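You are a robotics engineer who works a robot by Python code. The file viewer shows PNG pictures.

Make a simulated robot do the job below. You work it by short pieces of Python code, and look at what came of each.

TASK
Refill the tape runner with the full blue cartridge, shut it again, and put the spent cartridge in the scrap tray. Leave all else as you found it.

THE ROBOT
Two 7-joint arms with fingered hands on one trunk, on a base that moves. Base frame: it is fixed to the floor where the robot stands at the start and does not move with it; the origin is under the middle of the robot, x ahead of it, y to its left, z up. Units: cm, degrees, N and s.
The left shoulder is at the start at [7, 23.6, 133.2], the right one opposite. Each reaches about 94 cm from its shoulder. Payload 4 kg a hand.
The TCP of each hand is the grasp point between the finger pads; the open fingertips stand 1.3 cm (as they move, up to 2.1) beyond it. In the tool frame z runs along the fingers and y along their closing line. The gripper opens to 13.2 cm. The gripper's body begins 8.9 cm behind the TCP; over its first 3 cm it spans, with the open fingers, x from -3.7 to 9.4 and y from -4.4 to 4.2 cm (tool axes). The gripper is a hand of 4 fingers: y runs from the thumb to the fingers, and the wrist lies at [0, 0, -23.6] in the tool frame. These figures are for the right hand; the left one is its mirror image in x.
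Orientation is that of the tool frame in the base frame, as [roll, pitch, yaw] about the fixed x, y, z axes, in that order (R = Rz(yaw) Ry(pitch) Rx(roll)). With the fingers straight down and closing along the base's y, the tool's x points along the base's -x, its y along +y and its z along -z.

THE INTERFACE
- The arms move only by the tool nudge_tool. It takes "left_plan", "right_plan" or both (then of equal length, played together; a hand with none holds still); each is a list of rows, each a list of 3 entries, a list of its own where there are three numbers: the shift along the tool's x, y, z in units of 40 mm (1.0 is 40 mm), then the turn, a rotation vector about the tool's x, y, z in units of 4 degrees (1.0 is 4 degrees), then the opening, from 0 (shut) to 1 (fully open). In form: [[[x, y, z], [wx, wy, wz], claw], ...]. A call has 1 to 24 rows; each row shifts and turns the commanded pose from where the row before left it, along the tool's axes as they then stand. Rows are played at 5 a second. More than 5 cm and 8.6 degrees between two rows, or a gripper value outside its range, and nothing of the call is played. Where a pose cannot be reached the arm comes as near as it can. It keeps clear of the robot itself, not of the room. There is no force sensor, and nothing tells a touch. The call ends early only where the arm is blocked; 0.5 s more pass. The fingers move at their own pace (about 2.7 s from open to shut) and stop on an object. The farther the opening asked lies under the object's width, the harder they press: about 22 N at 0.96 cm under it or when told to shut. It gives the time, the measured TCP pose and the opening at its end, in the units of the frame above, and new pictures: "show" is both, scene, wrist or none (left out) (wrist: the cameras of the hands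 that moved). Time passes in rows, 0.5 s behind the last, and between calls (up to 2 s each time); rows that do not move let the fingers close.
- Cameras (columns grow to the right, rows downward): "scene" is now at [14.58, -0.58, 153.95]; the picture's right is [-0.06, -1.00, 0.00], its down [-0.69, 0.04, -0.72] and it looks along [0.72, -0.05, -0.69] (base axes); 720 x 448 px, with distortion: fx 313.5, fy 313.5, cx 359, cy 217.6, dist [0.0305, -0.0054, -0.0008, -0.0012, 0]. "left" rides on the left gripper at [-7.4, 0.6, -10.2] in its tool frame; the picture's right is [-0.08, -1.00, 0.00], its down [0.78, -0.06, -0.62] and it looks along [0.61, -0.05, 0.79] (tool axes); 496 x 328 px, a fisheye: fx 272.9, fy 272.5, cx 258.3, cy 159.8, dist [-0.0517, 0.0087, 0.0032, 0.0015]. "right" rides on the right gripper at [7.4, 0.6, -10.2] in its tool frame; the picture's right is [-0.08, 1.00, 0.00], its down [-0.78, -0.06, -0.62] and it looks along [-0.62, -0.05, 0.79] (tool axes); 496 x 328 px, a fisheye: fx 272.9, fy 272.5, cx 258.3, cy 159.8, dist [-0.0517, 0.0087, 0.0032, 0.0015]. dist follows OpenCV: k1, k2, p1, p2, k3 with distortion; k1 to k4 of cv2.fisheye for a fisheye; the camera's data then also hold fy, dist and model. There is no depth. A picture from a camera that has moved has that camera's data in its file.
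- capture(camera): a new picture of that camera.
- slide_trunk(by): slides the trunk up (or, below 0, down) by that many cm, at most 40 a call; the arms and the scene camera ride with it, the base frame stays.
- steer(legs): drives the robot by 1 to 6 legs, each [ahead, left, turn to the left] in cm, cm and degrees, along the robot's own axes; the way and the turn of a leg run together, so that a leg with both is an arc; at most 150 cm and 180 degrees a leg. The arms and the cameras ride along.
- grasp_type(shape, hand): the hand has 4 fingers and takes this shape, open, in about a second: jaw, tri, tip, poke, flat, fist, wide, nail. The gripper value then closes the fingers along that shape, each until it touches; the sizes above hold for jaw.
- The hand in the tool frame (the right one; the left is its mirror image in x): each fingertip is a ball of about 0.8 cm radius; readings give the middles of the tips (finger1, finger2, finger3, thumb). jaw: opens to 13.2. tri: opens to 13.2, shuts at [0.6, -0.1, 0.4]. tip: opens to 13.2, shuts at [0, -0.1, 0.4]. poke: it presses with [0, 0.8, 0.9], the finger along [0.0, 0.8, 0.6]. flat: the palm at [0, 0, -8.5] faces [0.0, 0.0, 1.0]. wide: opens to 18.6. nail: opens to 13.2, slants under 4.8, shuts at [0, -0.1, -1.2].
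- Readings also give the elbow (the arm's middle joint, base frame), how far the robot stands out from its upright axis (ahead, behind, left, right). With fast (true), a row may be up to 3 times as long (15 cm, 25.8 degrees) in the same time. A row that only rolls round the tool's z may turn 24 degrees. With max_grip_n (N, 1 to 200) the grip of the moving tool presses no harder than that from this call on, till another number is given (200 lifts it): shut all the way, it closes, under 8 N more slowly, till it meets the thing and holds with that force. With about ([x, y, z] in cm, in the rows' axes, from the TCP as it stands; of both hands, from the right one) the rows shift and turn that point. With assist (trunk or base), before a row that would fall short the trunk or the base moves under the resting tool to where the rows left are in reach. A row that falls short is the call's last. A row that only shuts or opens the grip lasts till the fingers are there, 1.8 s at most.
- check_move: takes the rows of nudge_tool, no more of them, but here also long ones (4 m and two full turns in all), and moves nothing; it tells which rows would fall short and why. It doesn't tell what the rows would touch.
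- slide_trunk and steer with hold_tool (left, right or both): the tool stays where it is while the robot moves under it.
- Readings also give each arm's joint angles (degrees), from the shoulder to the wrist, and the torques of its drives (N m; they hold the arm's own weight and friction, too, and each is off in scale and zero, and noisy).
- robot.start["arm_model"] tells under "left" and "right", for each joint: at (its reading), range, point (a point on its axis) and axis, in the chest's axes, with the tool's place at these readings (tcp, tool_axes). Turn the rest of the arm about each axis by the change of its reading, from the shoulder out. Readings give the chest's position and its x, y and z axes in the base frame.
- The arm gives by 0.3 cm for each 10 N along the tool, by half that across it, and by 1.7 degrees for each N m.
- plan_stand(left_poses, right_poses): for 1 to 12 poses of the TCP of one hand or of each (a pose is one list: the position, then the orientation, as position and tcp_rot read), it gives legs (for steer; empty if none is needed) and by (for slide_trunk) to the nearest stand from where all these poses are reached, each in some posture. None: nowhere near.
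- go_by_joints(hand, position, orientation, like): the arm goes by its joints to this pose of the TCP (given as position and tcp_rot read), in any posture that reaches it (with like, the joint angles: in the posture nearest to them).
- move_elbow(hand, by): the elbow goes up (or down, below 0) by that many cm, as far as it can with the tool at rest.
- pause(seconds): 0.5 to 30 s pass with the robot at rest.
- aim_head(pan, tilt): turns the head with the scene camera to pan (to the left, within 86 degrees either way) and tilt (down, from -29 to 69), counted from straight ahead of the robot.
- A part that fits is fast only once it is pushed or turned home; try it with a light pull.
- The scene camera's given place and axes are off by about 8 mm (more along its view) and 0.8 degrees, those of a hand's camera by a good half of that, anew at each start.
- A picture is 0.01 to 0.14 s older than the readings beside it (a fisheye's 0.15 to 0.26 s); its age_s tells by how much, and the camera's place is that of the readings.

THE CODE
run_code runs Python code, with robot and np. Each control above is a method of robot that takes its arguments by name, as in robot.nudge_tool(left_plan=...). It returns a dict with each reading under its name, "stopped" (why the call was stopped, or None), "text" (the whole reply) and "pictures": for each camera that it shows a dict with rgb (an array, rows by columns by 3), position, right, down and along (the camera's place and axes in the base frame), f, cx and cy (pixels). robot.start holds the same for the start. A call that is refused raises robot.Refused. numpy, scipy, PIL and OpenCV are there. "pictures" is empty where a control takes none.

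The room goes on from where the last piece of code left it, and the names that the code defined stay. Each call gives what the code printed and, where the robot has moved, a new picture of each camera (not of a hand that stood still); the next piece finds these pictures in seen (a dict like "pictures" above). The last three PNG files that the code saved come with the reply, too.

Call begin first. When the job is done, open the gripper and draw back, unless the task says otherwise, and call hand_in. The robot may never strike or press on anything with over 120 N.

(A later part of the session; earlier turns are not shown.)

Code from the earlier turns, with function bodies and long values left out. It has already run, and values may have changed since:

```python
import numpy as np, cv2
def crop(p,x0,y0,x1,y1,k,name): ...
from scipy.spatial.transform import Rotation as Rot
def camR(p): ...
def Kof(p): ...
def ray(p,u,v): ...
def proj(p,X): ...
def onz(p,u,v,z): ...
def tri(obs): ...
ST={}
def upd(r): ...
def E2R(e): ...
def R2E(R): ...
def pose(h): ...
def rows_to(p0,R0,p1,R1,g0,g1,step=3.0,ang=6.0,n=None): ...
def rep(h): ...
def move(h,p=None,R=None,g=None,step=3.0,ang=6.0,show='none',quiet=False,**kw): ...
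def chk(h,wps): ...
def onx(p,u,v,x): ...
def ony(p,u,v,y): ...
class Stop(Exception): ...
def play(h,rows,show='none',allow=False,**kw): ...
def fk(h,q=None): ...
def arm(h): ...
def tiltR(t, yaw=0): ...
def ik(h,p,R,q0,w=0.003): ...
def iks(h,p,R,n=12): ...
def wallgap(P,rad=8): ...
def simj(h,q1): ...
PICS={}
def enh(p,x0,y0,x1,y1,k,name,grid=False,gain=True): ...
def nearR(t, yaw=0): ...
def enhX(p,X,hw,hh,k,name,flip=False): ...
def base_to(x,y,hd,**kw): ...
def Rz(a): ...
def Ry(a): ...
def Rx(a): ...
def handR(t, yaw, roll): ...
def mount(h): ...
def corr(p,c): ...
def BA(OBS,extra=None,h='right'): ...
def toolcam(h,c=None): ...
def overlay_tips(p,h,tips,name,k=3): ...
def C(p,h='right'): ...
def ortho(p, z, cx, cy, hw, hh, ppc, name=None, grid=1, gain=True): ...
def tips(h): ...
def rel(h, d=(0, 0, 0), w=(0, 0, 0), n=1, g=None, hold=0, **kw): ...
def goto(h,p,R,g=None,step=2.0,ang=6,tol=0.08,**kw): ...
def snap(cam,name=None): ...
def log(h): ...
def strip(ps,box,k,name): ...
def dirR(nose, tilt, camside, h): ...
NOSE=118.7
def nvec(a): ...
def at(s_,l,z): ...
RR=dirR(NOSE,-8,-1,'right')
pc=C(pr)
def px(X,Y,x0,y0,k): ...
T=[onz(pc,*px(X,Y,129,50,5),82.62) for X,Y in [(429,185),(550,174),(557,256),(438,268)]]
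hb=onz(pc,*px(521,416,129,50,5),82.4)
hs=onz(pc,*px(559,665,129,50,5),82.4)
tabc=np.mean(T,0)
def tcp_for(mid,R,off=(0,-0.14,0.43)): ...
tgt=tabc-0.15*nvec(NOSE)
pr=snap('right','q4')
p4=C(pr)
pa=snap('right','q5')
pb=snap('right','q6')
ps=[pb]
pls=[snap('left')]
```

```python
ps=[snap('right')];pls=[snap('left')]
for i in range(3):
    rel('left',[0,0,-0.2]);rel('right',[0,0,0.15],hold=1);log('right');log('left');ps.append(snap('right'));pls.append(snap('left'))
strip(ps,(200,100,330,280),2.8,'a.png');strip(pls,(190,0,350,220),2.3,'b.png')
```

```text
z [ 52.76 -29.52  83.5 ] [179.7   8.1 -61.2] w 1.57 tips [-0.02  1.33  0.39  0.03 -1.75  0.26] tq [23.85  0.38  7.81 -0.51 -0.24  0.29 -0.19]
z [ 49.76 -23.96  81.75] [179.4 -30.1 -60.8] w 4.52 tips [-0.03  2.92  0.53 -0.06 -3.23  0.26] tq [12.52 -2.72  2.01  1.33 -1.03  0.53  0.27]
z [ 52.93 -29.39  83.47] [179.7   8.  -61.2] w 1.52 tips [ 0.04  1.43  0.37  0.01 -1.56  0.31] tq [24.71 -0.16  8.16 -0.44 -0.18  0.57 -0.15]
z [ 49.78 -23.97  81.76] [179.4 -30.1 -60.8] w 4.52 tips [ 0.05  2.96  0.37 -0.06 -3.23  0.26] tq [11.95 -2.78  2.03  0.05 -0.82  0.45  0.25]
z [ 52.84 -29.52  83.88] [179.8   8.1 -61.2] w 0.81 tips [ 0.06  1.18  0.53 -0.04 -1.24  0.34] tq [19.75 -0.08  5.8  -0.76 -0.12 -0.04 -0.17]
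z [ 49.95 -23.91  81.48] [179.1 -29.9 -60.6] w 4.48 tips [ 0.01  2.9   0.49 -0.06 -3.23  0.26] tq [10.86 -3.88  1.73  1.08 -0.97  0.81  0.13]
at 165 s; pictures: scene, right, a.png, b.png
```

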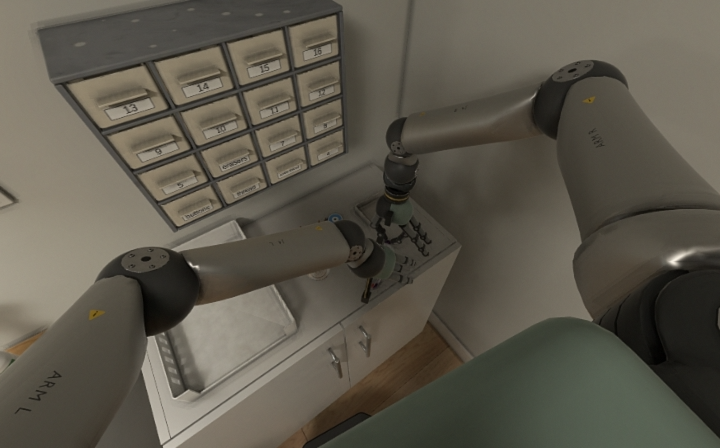

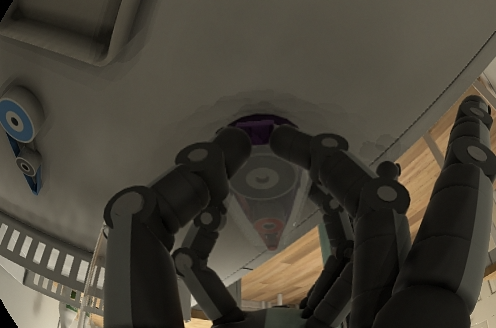

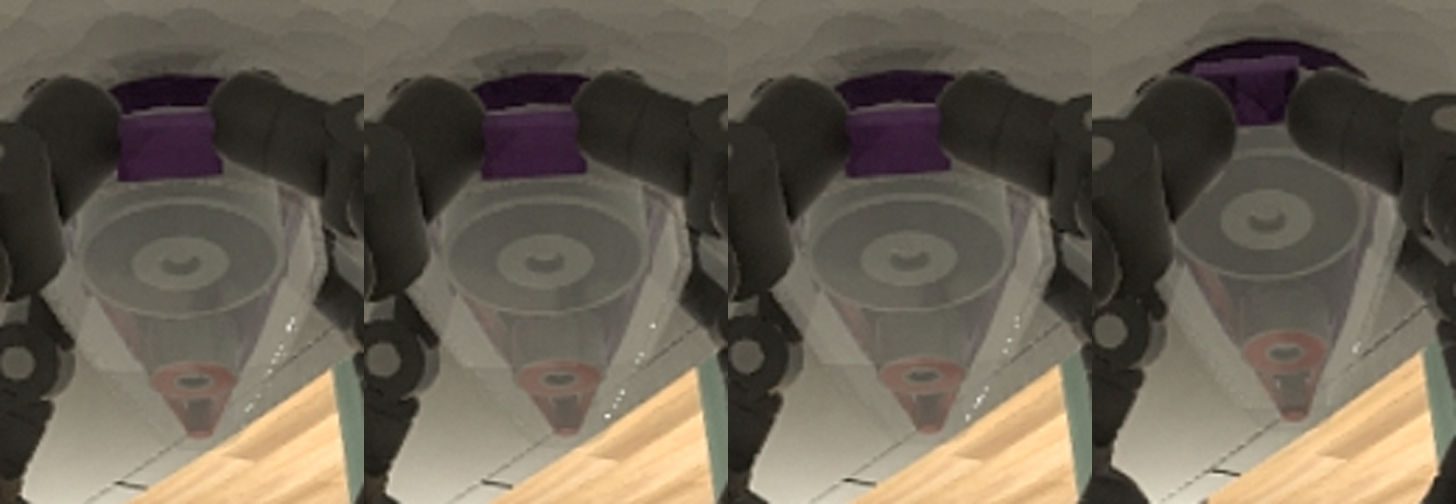

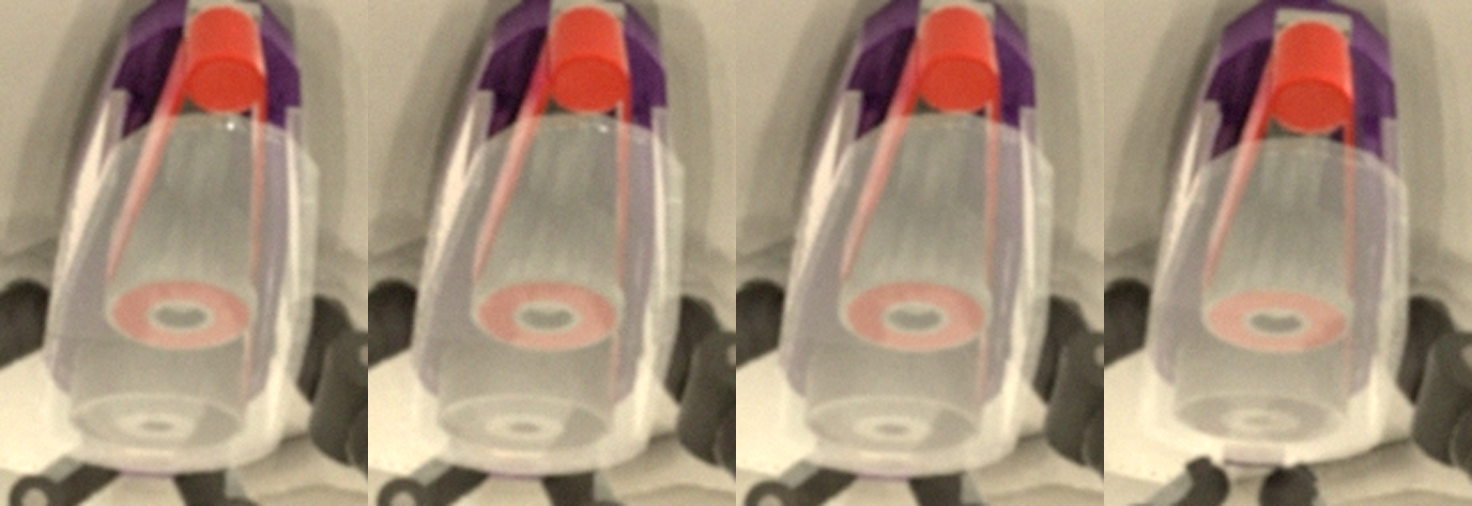

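```python
rel('left',[0,0,0.7],n=2,hold=1);log('left')
rel('right',[0.5,-0.9,3],n=2,g=0.25);log('right')
for nm,col in [('d0',222),('d1',222),('r4',250)]:
    p=PICS[nm];a=np.asarray(p['rgb']).astype(float)[:,col-3:col+4].mean(1)
    print(nm,[(v,tuple(a[v].astype(int))) for v in range(34,110,2)])
enh(PICS['d1'],150,35,290,135,8,'a.png',True)
```

```text
z [ 49.79 -23.93  81.63] [179.2 -29.7 -60.4] w 4.48 tips [ 0.01  2.9   0.49 -0.06 -3.23  0.26] tq [16.68 -6.08  6.22  1.47  0.11  0.08  0.1 ]
z [ 53.33 -30.4   86.86] [179.8   8.1 -61.2] w 3.07 tips [ 0.08  2.4   0.49 -0.01 -2.54  0.37] tq [20.64 -1.88  6.19 -1.11 -0.13  0.08 -0.21]
d0 [(34, (np.int64(72), np.int64(68), np.int64(62))), (36, (np.int64(67), np.int64(64), np.int64(58))), (38, (np.int64(64), np.int64(58), np.int64(57))), (40, (np.int64(36), np.int64(22), np.int64(36))), (42, (np.int64(39), np.int64(22), np.int64(41))), (44, (np.int64(40), np.int64(23), np.int64(42))), (46, (np.int64(43), np.int64(25), np.int64(44))), (48, (np.int64(42), np.int64(27), np.int64(41))), (50, (np.int64(53), np.int64(42), np.int64(47))), (52, (np.int64(51), np.int64(40), np.int64(45))), (54, (np.int64(50), np.int64(39), np.int64(45))), (56, (np.int64(51), np.int64(39), np.int64(45))), (58, (np.int64(55), np.int64(43), np.int64(48))), (60, (np.int64(54), np.int64(43), np.int64(46))), (62, (np.int64(47), np.int64(40), np.int64(36))), (64, (np.int64(51), np.int64(45), np.int64(40))), (66, (np.int64(52), np.int64(47), np.int64(41))), (68, (np.int64(54), np.int64(50), np.int64(43))), (70, (np.int64(62), np.int64(58), np.int64(51))), (72, (np.int64(70), np.int64(65), np.int64(57))), (74, (np.int64(69), np.int64(65), np.int64(58))), (76, (np.int64(67), np.int64(65), np.int64(58))), (78, (np.int64(69), np.int64(66), np.int64(59))), (80,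 (np.int64(69), np.int64(66), np.int64(59))), (82, (np.int64(68), np.int64(67), np.int64(60))), (84, (np.int64(73), np.int64(71), np.int64(63))), (86, (np.int64(63), np.int64(61), np.int64(55))), (88, (np.int64(49), np.int64(47), np.int64(42))), (90, (np.int64(49), np.int64(47), np.int64(41))), (92, (np.int64(49), np.int64(48), np.int64(42))), (94, (np.int64(49), np.int64(48), np.int64(43))), (96, (np.int64(49), np.int64(47), np.int64(42))), (98, (np.int64(49), np.int64(48), np.int64(42))), (100, (np.int64(50), np.int64(49), np.int64(42))), (102, (np.int64(63), np.int64(61), np.int64(54))), (104, (np.int64(71), np.int64(69), np.int64(62))), (106, (np.int64(74), np.int64(71), np.int64(64))), (108, (np.int64(73), np.int64(71), np.int64(63)))]
d1 [(34, (np.int64(86), np.int64(82), np.int64(74))), (36, (np.int64(83), np.int64(79), np.int64(71))), (38, (np.int64(80), np.int64(76), np.int64(69))), (40, (np.int64(78), np.int64(74), np.int64(67))), (42, (np.int64(77), np.int64(73), np.int64(66))), (44, (np.int64(72), np.int64(69), np.int64(62))), (46, (np.int64(70), np.int64(63), np.int64(63))), (48, (np.int64(35), np.int64(20), np.int64(35))), (50, (np.int64(41), np.int64(23), np.int64(43))), (52, (np.int64(43), np.int64(25), np.int64(45))), (54, (np.int64(43), np.int64(26), np.int64(46))), (56, (np.int64(44), np.int64(27), np.int64(45))), (58, (np.int64(60), np.int64(46), np.int64(57))), (60, (np.int64(54), np.int64(43), np.int64(48))), (62, (np.int64(56), np.int64(44), np.int64(49))), (64, (np.int64(56), np.int64(45), np.int64(49))), (66, (np.int64(57), np.int64(45), np.int64(49))), (68, (np.int64(60), np.int64(48), np.int64(52))), (70, (np.int64(60), np.int64(49), np.int64(49))), (72, (np.int64(55), np.int64(48), np.int64(42))), (74, (np.int64(57), np.int64(52), np.int64(44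))), (76, (np.int64(59), np.int64(53), np.int64(46))), (78, (np.int64(61), np.int64(55), np.int64(48))), (80, (np.int64(65), np.int64(60), np.int64(52))), (82, (np.int64(70), np.int64(65), np.int64(57))), (84, (np.int64(75), np.int64(71), np.int64(63))), (86, (np.int64(75), np.int64(71), np.int64(62))), (88, (np.int64(71), np.int64(69), np.int64(61))), (90, (np.int64(71), np.int64(69), np.int64(62))), (92, (np.int64(71), np.int64(70), np.int64(63))), (94, (np.int64(73), np.int64(71), np.int64(63))), (96, (np.int64(78), np.int64(77), np.int64(68))), (98, (np.int64(64), np.int64(63), np.int64(56))), (100, (np.int64(53), np.int64(52), np.int64(46))), (102, (np.int64(53), np.int64(52), np.int64(46))), (104, (np.int64(53), np.int64(52), np.int64(46))), (106, (np.int64(54), np.int64(52), np.int64(46))), (108, (np.int64(52), np.int64(52), np.int64(45)))]
r4 [(34, (np.int64(112), np.int64(108), np.int64(96))), (36, (np.int64(113), np.int64(108), np.int64(96))), (38, (np.int64(114), np.int64(109), np.int64(97))), (40, (np.int64(114), np.int64(109), np.int64(97))), (42, (np.int64(113), np.int64(107), np.int64(96))), (44, (np.int64(112), np.int64(107), np.int64(96))), (46, (np.int64(111), np.int64(105), np.int64(94))), (48, (np.int64(108), np.int64(104), np.int64(92))), (50, (np.int64(106), np.int64(101), np.int64(90))), (52, (np.int64(101), np.int64(97), np.int64(87))), (54, (np.int64(96), np.int64(92), np.int64(83))), (56, (np.int64(92), np.int64(87), np.int64(79))), (58, (np.int64(90), np.int64(86), np.int64(78))), (60, (np.int64(84), np.int64(80), np.int64(72))), (62, (np.int64(77), np.int64(73), np.int64(68))), (64, (np.int64(30), np.int64(20), np.int64(29))), (66, (np.int64(35), np.int64(20), np.int64(37))), (68, (np.int64(37), np.int64(22), np.int64(39))), (70, (np.int64(38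), np.int64(23), np.int64(40))), (72, (np.int64(41), np.int64(25), np.int64(42))), (74, (np.int64(40), np.int64(25), np.int64(42))), (76, (np.int64(47), np.int64(37), np.int64(44))), (78, (np.int64(53), np.int64(44), np.int64(44))), (80, (np.int64(52), np.int64(43), np.int64(44))), (82, (np.int64(53), np.int64(44), np.int64(45))), (84, (np.int64(56), np.int64(45), np.int64(47))), (86, (np.int64(50), np.int64(43), np.int64(40))), (88, (np.int64(51), np.int64(45), np.int64(40))), (90, (np.int64(51), np.int64(46), np.int64(40))), (92, (np.int64(54), np.int64(50), np.int64(43))), (94, (np.int64(59), np.int64(54), np.int64(46))), (96, (np.int64(60), np.int64(56), np.int64(48))), (98, (np.int64(61), np.int64(57), np.int64(50))), (100, (np.int64(62), np.int64(59), np.int64(51))), (102, (np.int64(65), np.int64(62), np.int64(55))), (104, (np.int64(62), np.int64(60), np.int64(53))), (106, (np.int64(65), np.int64(62), np.int64(55))), (108, (np.int64(73), np.int64(70), np.int64(62)))]
at 166 s; pictures: scene, right, a.png
```

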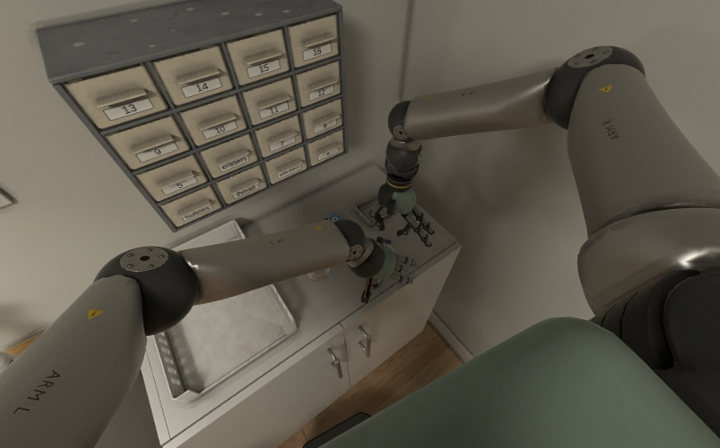

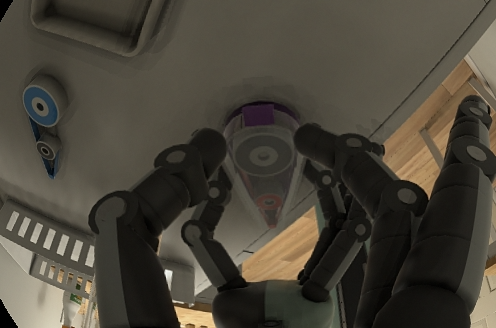

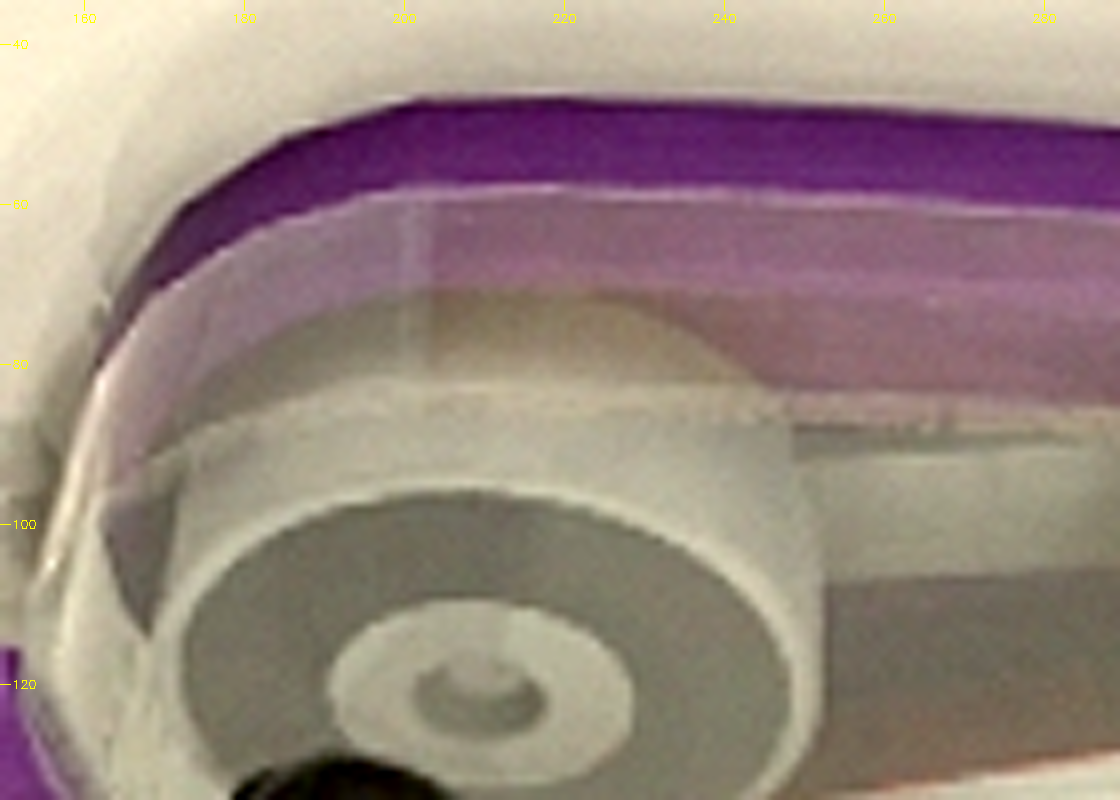

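```python
for nm,u,vs in [('d1',222,(46.6,57.3,82.3)),('d0',222,(38.7,49,71.5)),('r4',250,(62.8,75.7,101))]:
    p=C(PICS[nm]);b=onz(p,u,vs[0],80.17)
    print(nm,b,[onx(p,u,v,b[0]) for v in vs[1:]])
p=C(PICS['d1'])
print('hub',[onz(p,209,121,z) for z in (82.4,82.7)],'reel near edge',[onz(p,209,95,z) for z in (82.4,82.7)])
print(onx(p,215,70.3,75.15))
```

```text
d1 [ 74.47 -40.66  80.17] [array([ 74.47, -40.6 ,  81.02]), array([ 74.47, -40.49,  82.69])]
d0 [ 74.52 -40.6   80.17] [array([ 74.52, -40.54,  81.09]), array([ 74.52, -40.44,  82.78])]
r4 [ 74.37 -39.75  80.17] [array([ 74.37, -39.79,  81.07]), array([ 74.37, -39.86,  82.69])]
hub [array([ 77.21, -41.89,  82.4 ]), array([ 76.84, -41.75,  82.7 ])] reel near edge [array([ 75.39, -41.34,  82.4 ]), array([ 75.08, -41.22,  82.7 ])]
[ 75.15 -41.1   81.06]
at 166 s; pictures: none, as the robot has not moved
```

```python
play('left',[[[0,0,0],[0,0,0],0.47]]*3);upd(robot.pause(seconds=0.5));log('left');print(tips('left'))
pr=snap('right','q7');pc=C(pr);enhX(pc,tabc,70,70,7,'b.png')
ortho(pc,82.62,51,-26,8,6,55,'a.png')
```

```text
z [ 49.84 -23.8   81.54] [179.9 -29.8 -61. ] w 6.17 tips [ 0.03  3.88  0.52 -0.03 -4.02  0.33] tq [17.41 -5.91  6.93  2.38  0.7   0.35  0.26]
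[[ 40.12 -26.48  81.12]
 [ 46.58 -25.93  81.11]
 [ 41.94 -29.95  83.51]
 [ 53.42 -21.98  81.23]]
b.png origin 188 44 k 7
at 169 s; pictures: scene, left, b.png, a.png
```

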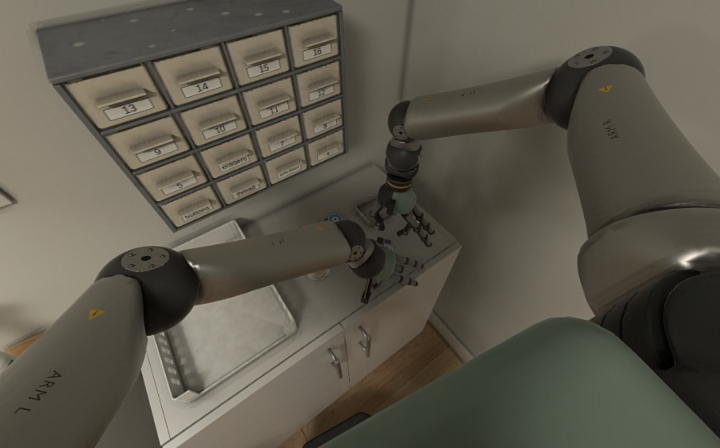

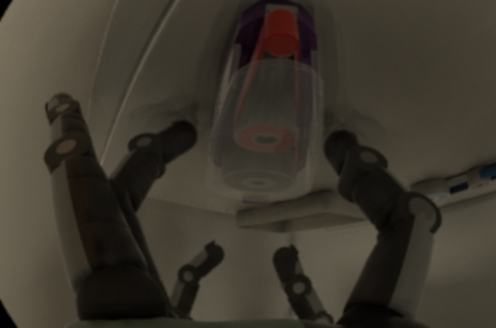

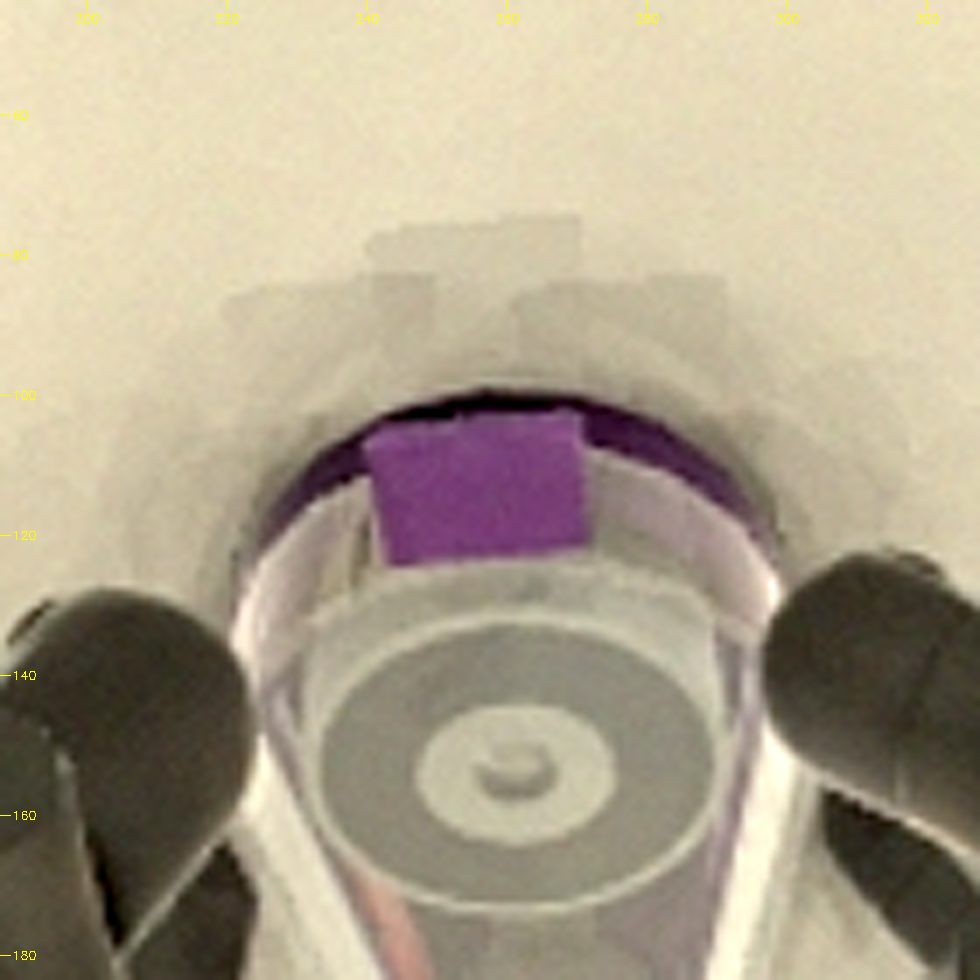

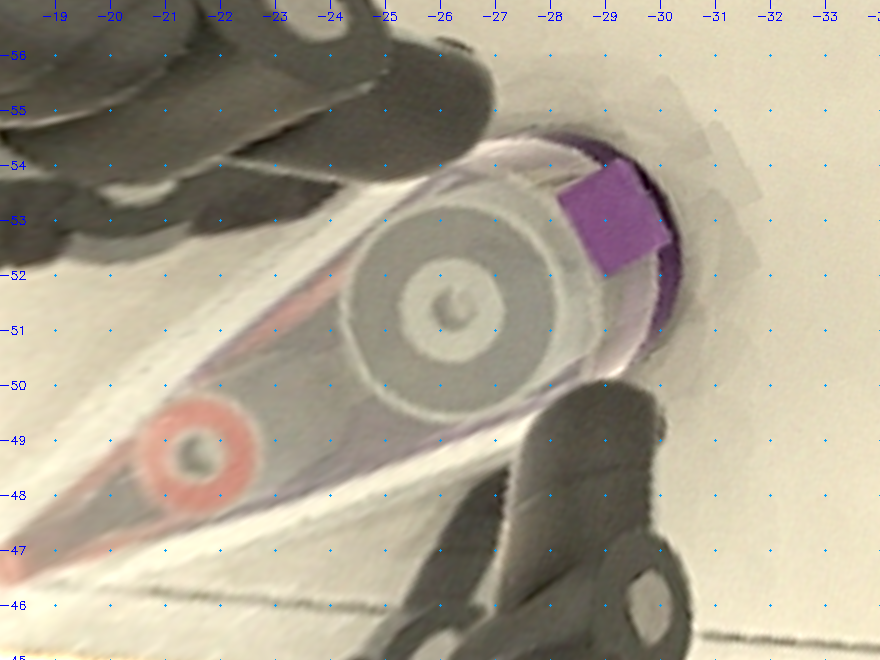

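```python
NOSE=119.8;H=np.array([51.37,-26.2,0])
RR=dirR(NOSE,-8,-1,'right')
tgt=np.array([53.1,-29.27,82.3])
goto('right',tcp_for(tgt+[0,0,1.5],RR),RR,step=1.0)
goto('right',tcp_for(tgt,RR),RR,step=0.7);print(tips('right'))
play('right',[[[0,0,0],[0,0,0],0.0]]*3,max_grip_n=25);upd(robot.pause(seconds=1));log('right');print(tips('right'))
pa=snap('right','q8');la=snap('left')
def rot_about(h,piv,w,n=3,hold=1,**kw):
    p,R=pose(h);Q=Rot.from_rotvec(np.radians(w)).as_matrix()
    return rel(h,Q@(p-piv)+piv-p,w,n=n,hold=hold,**kw)
piv=at(9.0,0,80.15);ax=np.cross([0,0,1.],nvec(NOSE))
rot_about('right',piv,ax*5.0);log('right');print(tips('right'))
pb=snap('right','q9');lb=snap('left')
strip([pa,pb],(170,70,350,280),3.5,'a.png');strip([la,lb],(150,0,380,220),3,'b.png')
```

```text
right pos [ 53.08 -29.34  84.16] rot [179.8   8.3 -60.2] w 3.11 stop None t 170.6
right pos [ 53.09 -29.42  82.71] rot [-179.6    8.2  -60.1] w 3.11 stop None t 174.7
[[ 45.57 -36.51  83.3 ]
 [ 51.02 -30.62  82.2 ]
 [ 43.1  -32.79  84.24]
 [ 55.26 -28.1   82.36]]
z [ 53.12 -29.42  82.71] [-179.6    8.2  -60.1] w 0.17 tips [ 0.01  0.51  0.31  0.02 -0.87  0.36] tq [20.24 -0.67  6.   -1.23 -0.02  0.05 -0.15]
[[ 45.79 -36.39  83.16]
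 [ 52.66 -29.64  82.4 ]
 [ 43.26 -32.63  83.97]
 [ 53.86 -28.96  82.36]]
z [ 53.03 -29.15  83.85] [-179.7    3.   -60.1] w 0.05 tips [ 0.01  0.51  0.31  0.02 -0.85  0.25] tq [19.56 -0.89  6.18 -0.84 -0.01  0.04 -0.2 ]
[[ 46.76 -35.38  83.66]
 [ 52.59 -29.4   83.54]
 [ 44.25 -31.5   84.01]
 [ 53.77 -28.73  83.6 ]]
at 179 s; pictures: scene, right, a.png, b.png
```

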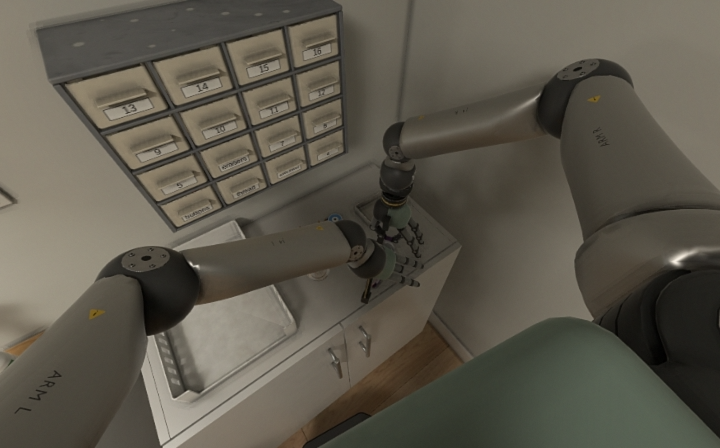

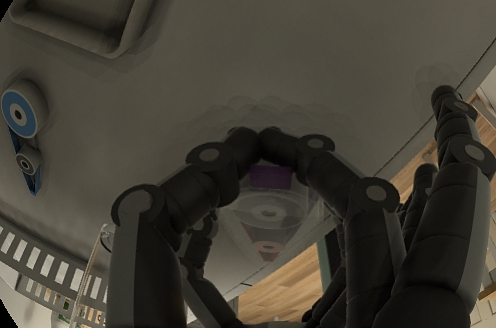

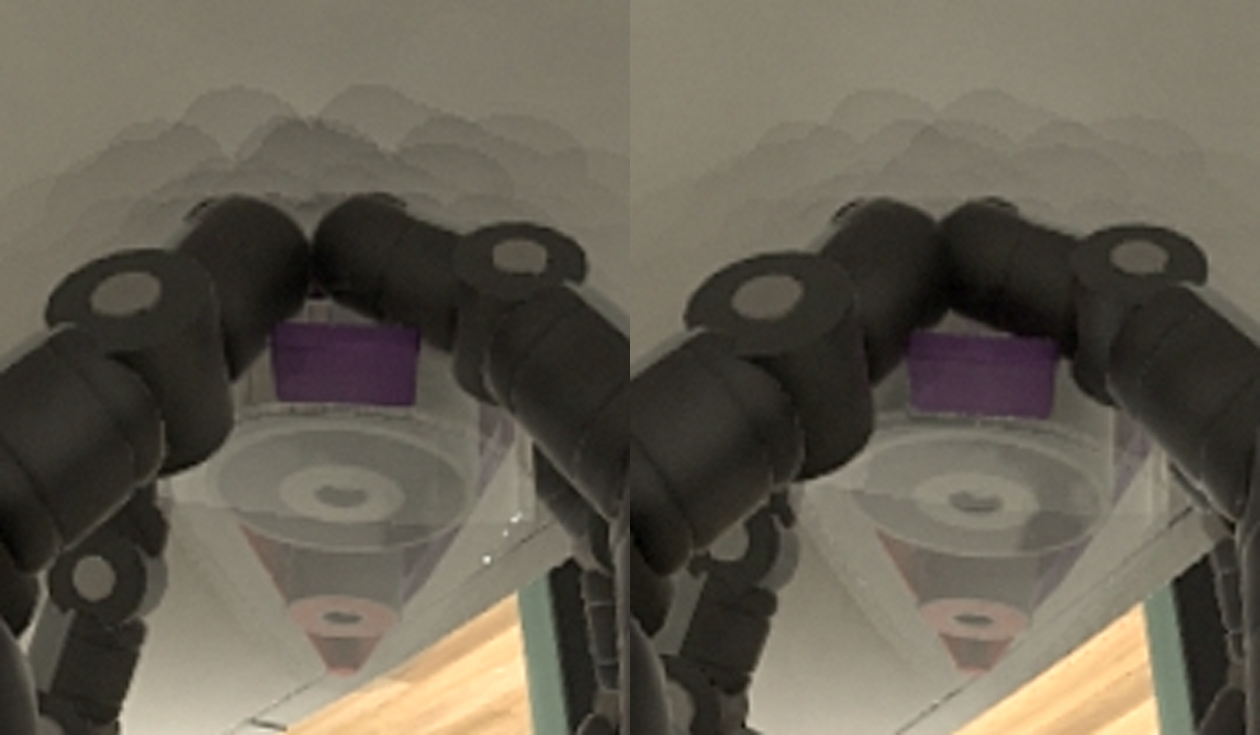

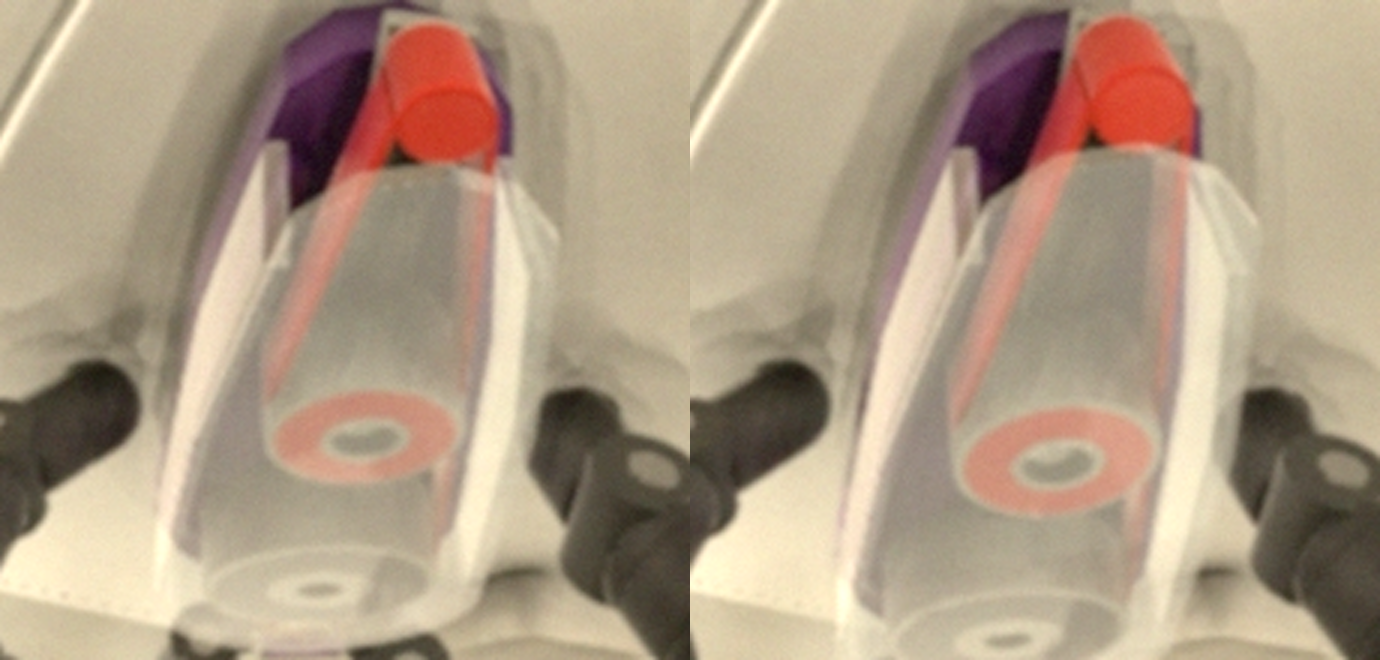

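```python
rot_about('right',piv,ax*-5.0,n=4);log('right');print(tips('right'))
pa=snap('right','q10');la=snap('left','l5')
log('left');print(tips('left'))
ortho(C(pa),83.0,51,-26,8,6,55,'a.png');enh(la,150,0,380,230,4,'b.png',True)
```

```text
z [ 53.22 -29.55  82.73] [-179.8    7.8  -60.1] w 0.09 tips [ 0.01  0.51  0.31  0.   -0.87  0.25] tq [19.84 -0.58  5.92 -0.95 -0.12  0.12 -0.21]
[[ 47.66 -35.37  82.  ]
 [ 52.76 -29.78  82.42]
 [ 45.29 -31.33  82.68]
 [ 53.96 -29.09  82.49]]
z [ 49.89 -23.79  81.45] [-179.9  -29.9  -61. ] w 6.16 tips [-0.03  3.87  0.47 -0.07 -4.01  0.47] tq [17.7  -5.3   6.84  1.75  0.71  0.25  0.25]
[[ 39.55 -26.53  81.44]
 [ 46.61 -25.85  81.02]
 [ 42.   -29.95  83.39]
 [ 53.48 -21.99  81.01]]
at 180 s; pictures: scene, right, a.png, b.png
```

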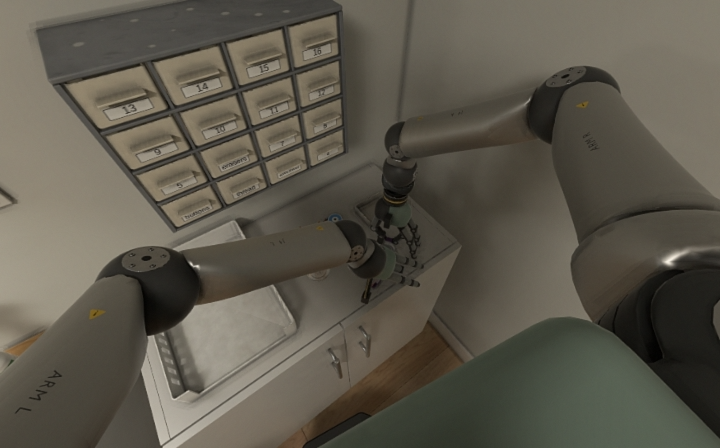

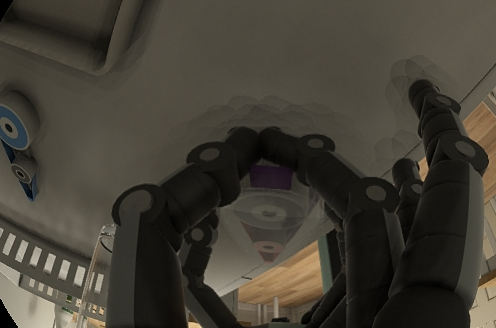

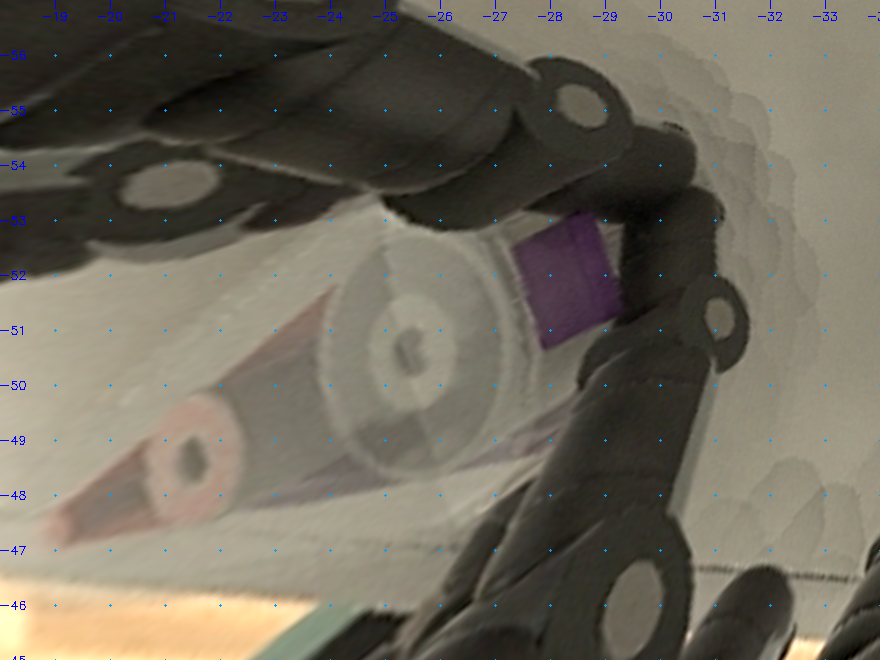

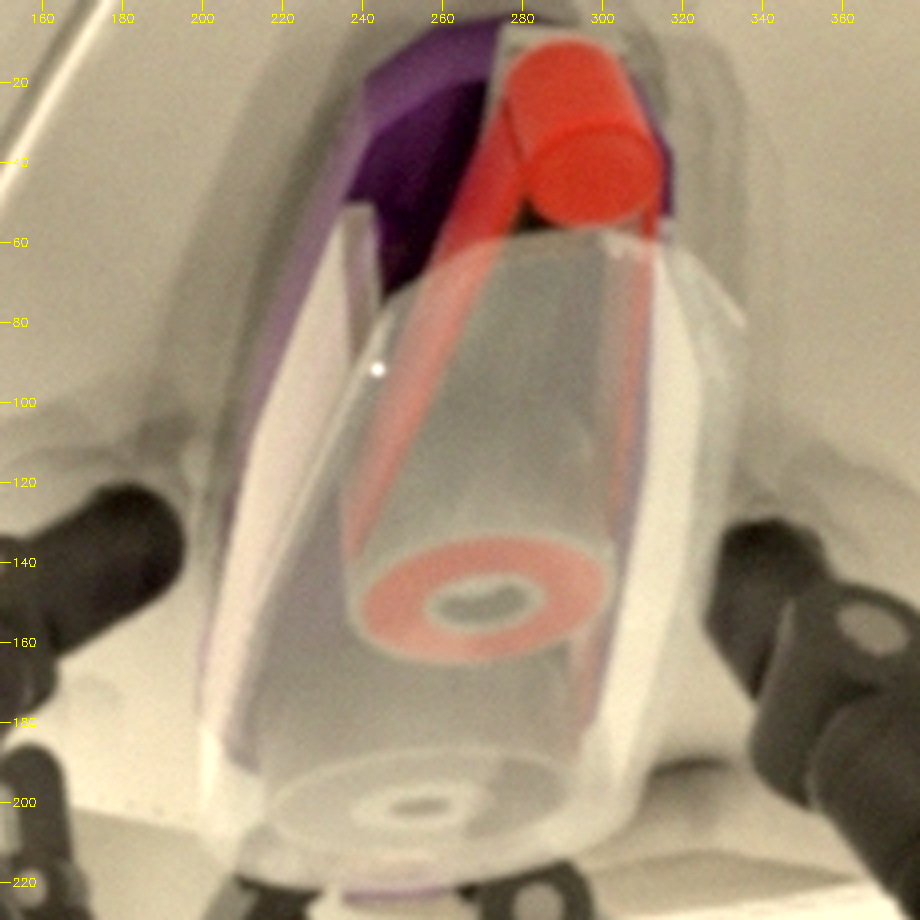

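```python
rel('right',[0,0,-0.7],n=3,hold=1);log('right')
for g in (0.05,0.1,0.15,0.25): play('right',[[[0,0,0],[0,0,0],g]]*1)
log('right')
rel('right',[0,0,2.2],n=3,hold=2);log('right')
pr=snap('right','q11');la=snap('left','l6')
ortho(C(pr),82.7,51,-26,8,6,55,'a.png');enh(la,150,0,380,230,4,'b.png',True)
```

```text
z [ 53.09 -29.66  81.89] [-179.9    7.8  -60.1] w 0.09 tips [ 0.01  0.51  0.31  0.   -0.87  0.25] tq [20.6  -0.29  6.01 -0.85  0.1   0.04 -0.19]
z [ 53.1  -29.66  81.94] [-179.8    7.8  -60.1] w 3.16 tips [-0.04  2.49  0.47  0.04 -2.6   0.37] tq [20.06 -0.2   5.98 -1.12  0.03  0.07 -0.18]
z [ 53.15 -29.52  84.27] [-179.8    7.8  -60.1] w 3.22 tips [-0.04  2.49  0.47  0.04 -2.6   0.37] tq [19.97 -1.    6.27 -1.23 -0.07  0.11 -0.2 ]
at 186 s; pictures: scene, right, a.png, b.png
```

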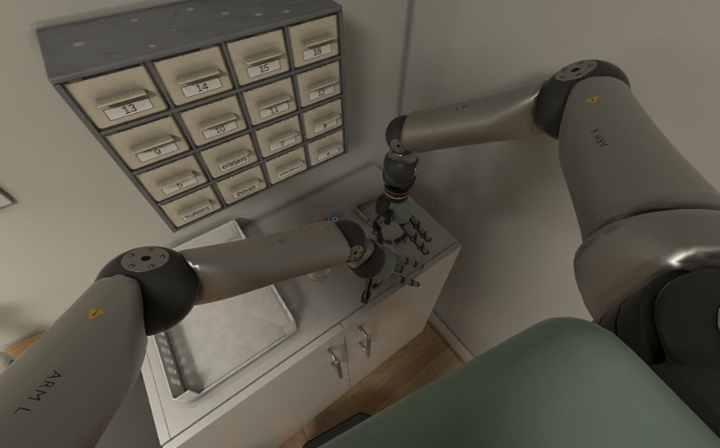

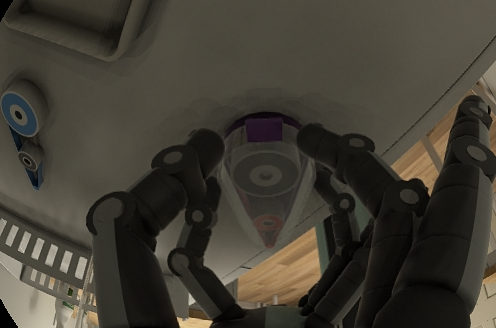

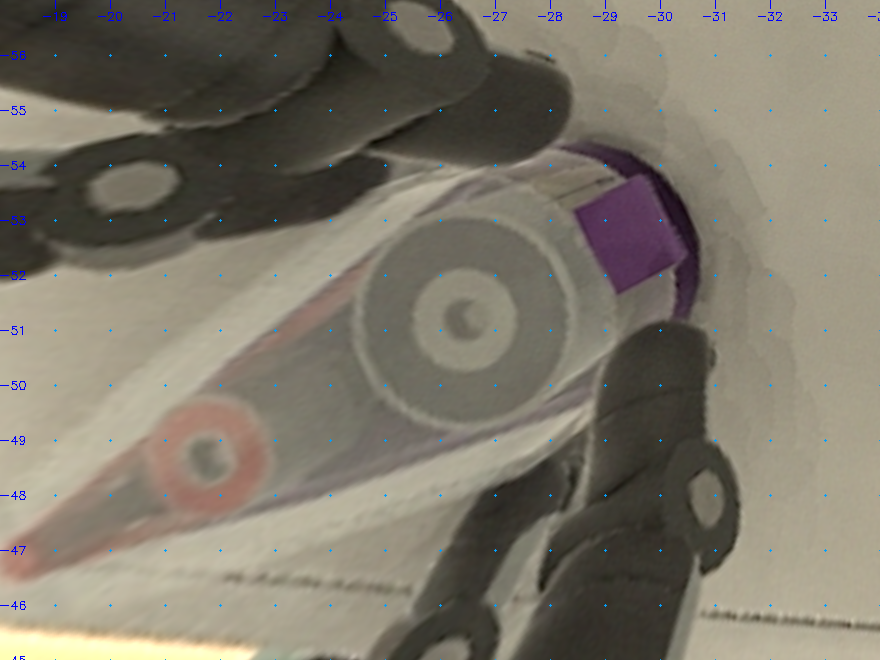

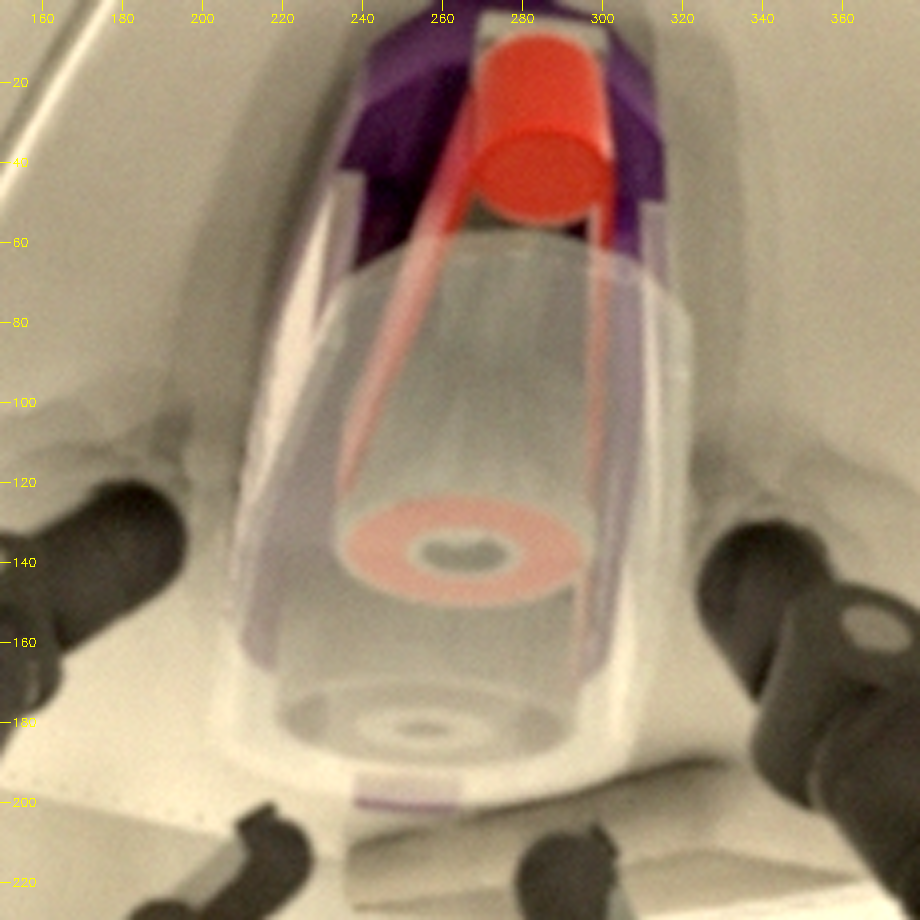

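```python
NOSE=118.6;H=np.array([51.22,-26.45,0]);RR=dirR(NOSE,-9,-1,'right')
tgt=np.array([52.82,-29.47,82.5])
goto('right',tcp_for(tgt,RR),RR,step=0.7);print(tips('right'))
play('right',[[[0,0,0],[0,0,0],0.08]]*3,max_grip_n=6);upd(robot.pause(seconds=1.5));log('right');print(tips('right'))
pa=snap('right','q12');la=snap('left')
piv=at(9.0,0,80.1);ax=np.cross([0,0,1.],nvec(NOSE))
rot_about('right',piv,ax*4.5);log('right');print(tips('right'))
pb=snap('right','q13');lb=snap('left','l7')
strip([pa,pb],(170,70,350,280),3.5,'a.png');strip([la,lb],(150,0,380,220),3,'b.png')
```

```text
right pos [ 52.64 -29.62  82.84] rot [-179.9    9.3  -61.7] w 3.22 stop None t 187.2
[[ 44.89 -36.56  83.43]
 [ 50.39 -30.7   82.38]
 [ 42.61 -32.64  84.35]
 [ 54.92 -28.37  82.47]]
z [ 52.64 -29.62  82.83] [-179.9    9.3  -61.7] w 1.73 tips [-0.01  1.52  0.42  0.02 -1.72  0.28] tq [20.61 -0.12  6.17 -0.64 -0.02  0.02 -0.11]
[[ 46.84 -35.27  81.99]
 [ 51.27 -30.27  82.41]
 [ 43.99 -31.6   83.16]
 [ 54.14 -28.78  82.55]]
z [ 52.58 -29.24  83.76] [-179.8    4.8  -61.7] w 1.72 tips [-0.01  1.52  0.42  0.02 -1.72  0.28] tq [20.01 -0.01  6.37 -0.91 -0.06  0.06 -0.2 ]
[[ 46.8  -34.94  83.08]
 [ 51.22 -29.92  83.34]
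 [ 43.92 -31.2   83.89]
 [ 54.09 -28.42  83.49]]
at 192 s; pictures: scene, right, a.png, b.png
```

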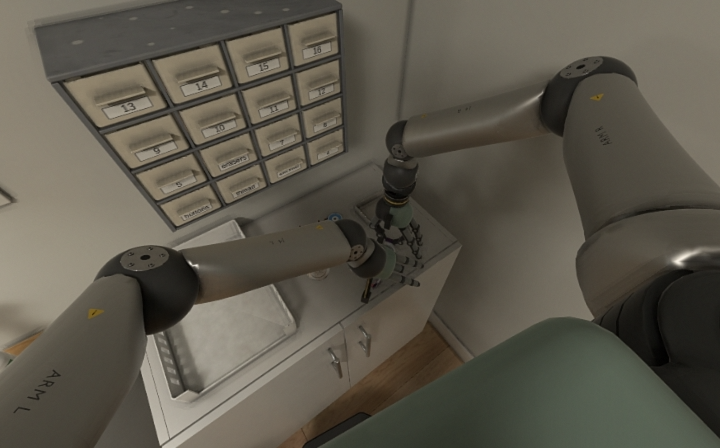

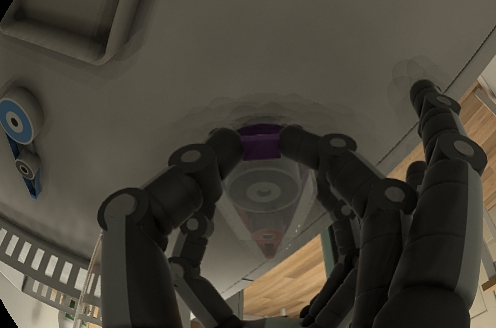

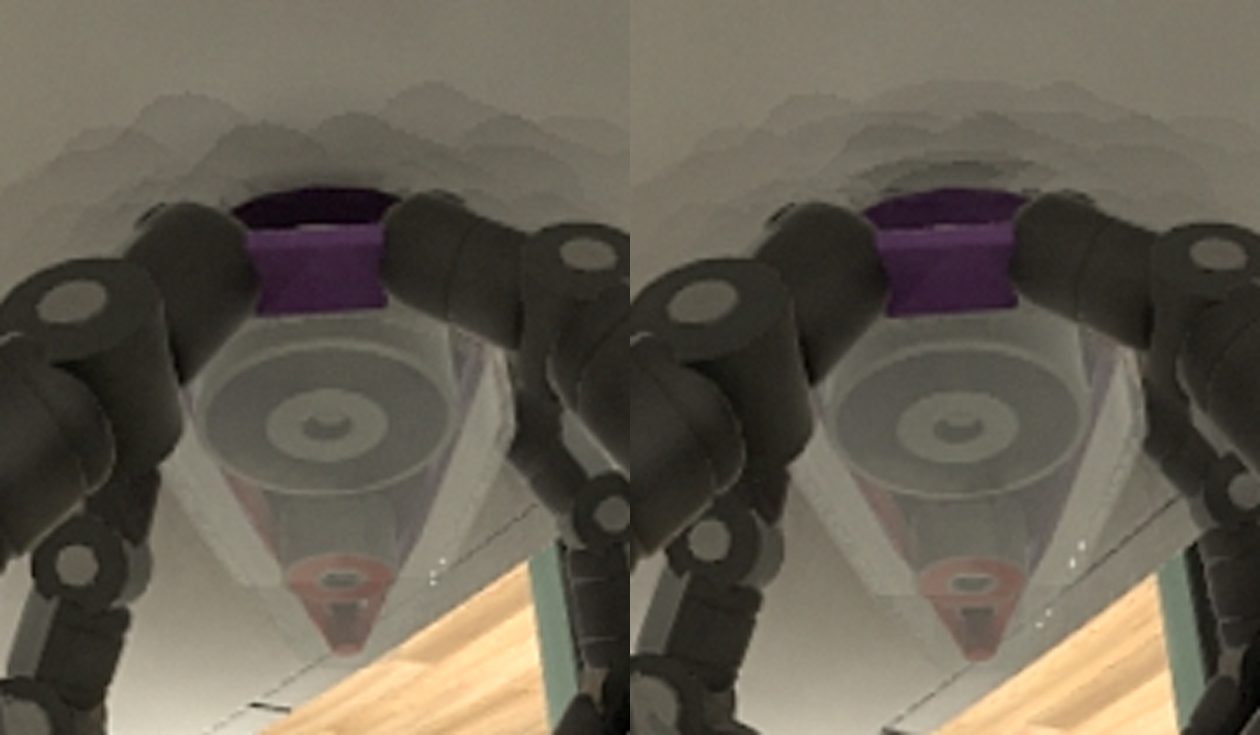

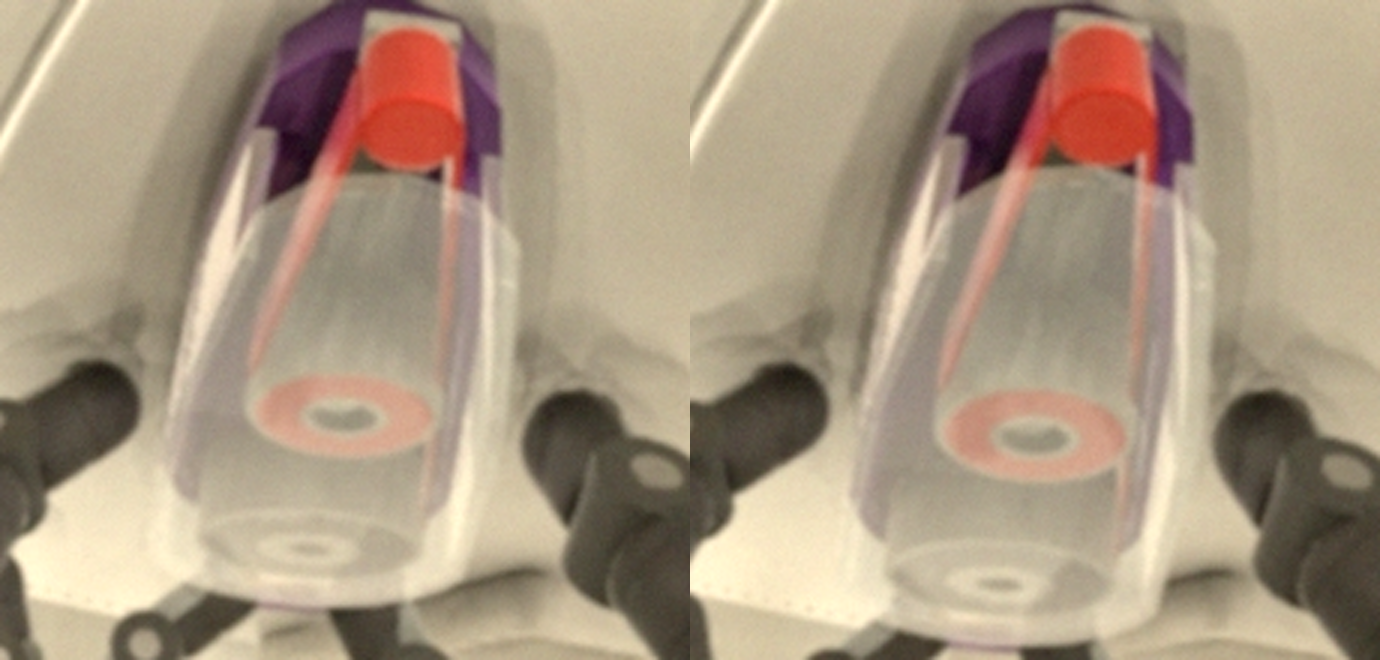

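```python
rot_about('right',piv,ax*0.9,n=1);log('right')
log('left');print(tips('left'))
play('left',[[[0,0,0],[0,0,0],0.0]]*3,max_grip_n=12);upd(robot.pause(seconds=1.0));log('left')
play('left',[[[0,0,0],[0,0,0],0.0]]*3,max_grip_n=30);upd(robot.pause(seconds=1.0));log('left');print(tips('left'));log('right')
pa=snap('right','q14');la=snap('left','l8')
strip([pb,pa],(150,70,370,280),3,'a.png');strip([lb,la],(150,0,380,220),3,'b.png')
```

```text
z [ 52.55 -29.31  83.97] [-179.9    3.8  -61.7] w 1.72 tips [-0.01  1.52  0.42  0.02 -1.72  0.28] tq [20.14 -1.35  6.6  -0.88 -0.08  0.04 -0.12]
z [ 49.79 -24.06  81.64] [-179.9  -29.7  -61.1] w 6.19 tips [ 0.    3.83  0.57  0.04 -4.08  0.41] tq [17.5  -5.72  7.52  1.76  0.75  0.16  0.33]
[[ 39.45 -26.79  81.64]
 [ 46.58 -26.16  81.14]
 [ 41.89 -30.21  83.57]
 [ 53.48 -22.29  81.31]]
z [ 49.88 -23.87  81.51] [-179.9  -29.8  -61.1] w 4.52 tips [-0.01  2.92  0.51  0.05 -3.33  0.31] tq [16.03 -5.71  6.95  2.3   0.6   0.37  0.35]
z [ 49.72 -23.95  81.5 ] [179.4 -29.7 -60.7] w 4.43 tips [ 0.    2.99  0.48 -0.05 -3.19  0.3 ] tq [17.1  -5.02  5.93  1.15  0.34 -0.16  0.16]
[[ 41.36 -26.34  80.46]
 [ 47.22 -25.61  81.11]
 [ 43.98 -29.64  82.39]
 [ 52.56 -22.5   81.19]]
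z [ 52.53 -29.35  83.97] [-179.9    3.8  -61.7] w 1.72 tips [-0.01  1.52  0.42 -0.04 -1.56  0.34] tq [19.93 -0.88  6.39 -0.73  0.12 -0.15 -0.17]
at 196 s; pictures: scene, left, a.png, b.png
```

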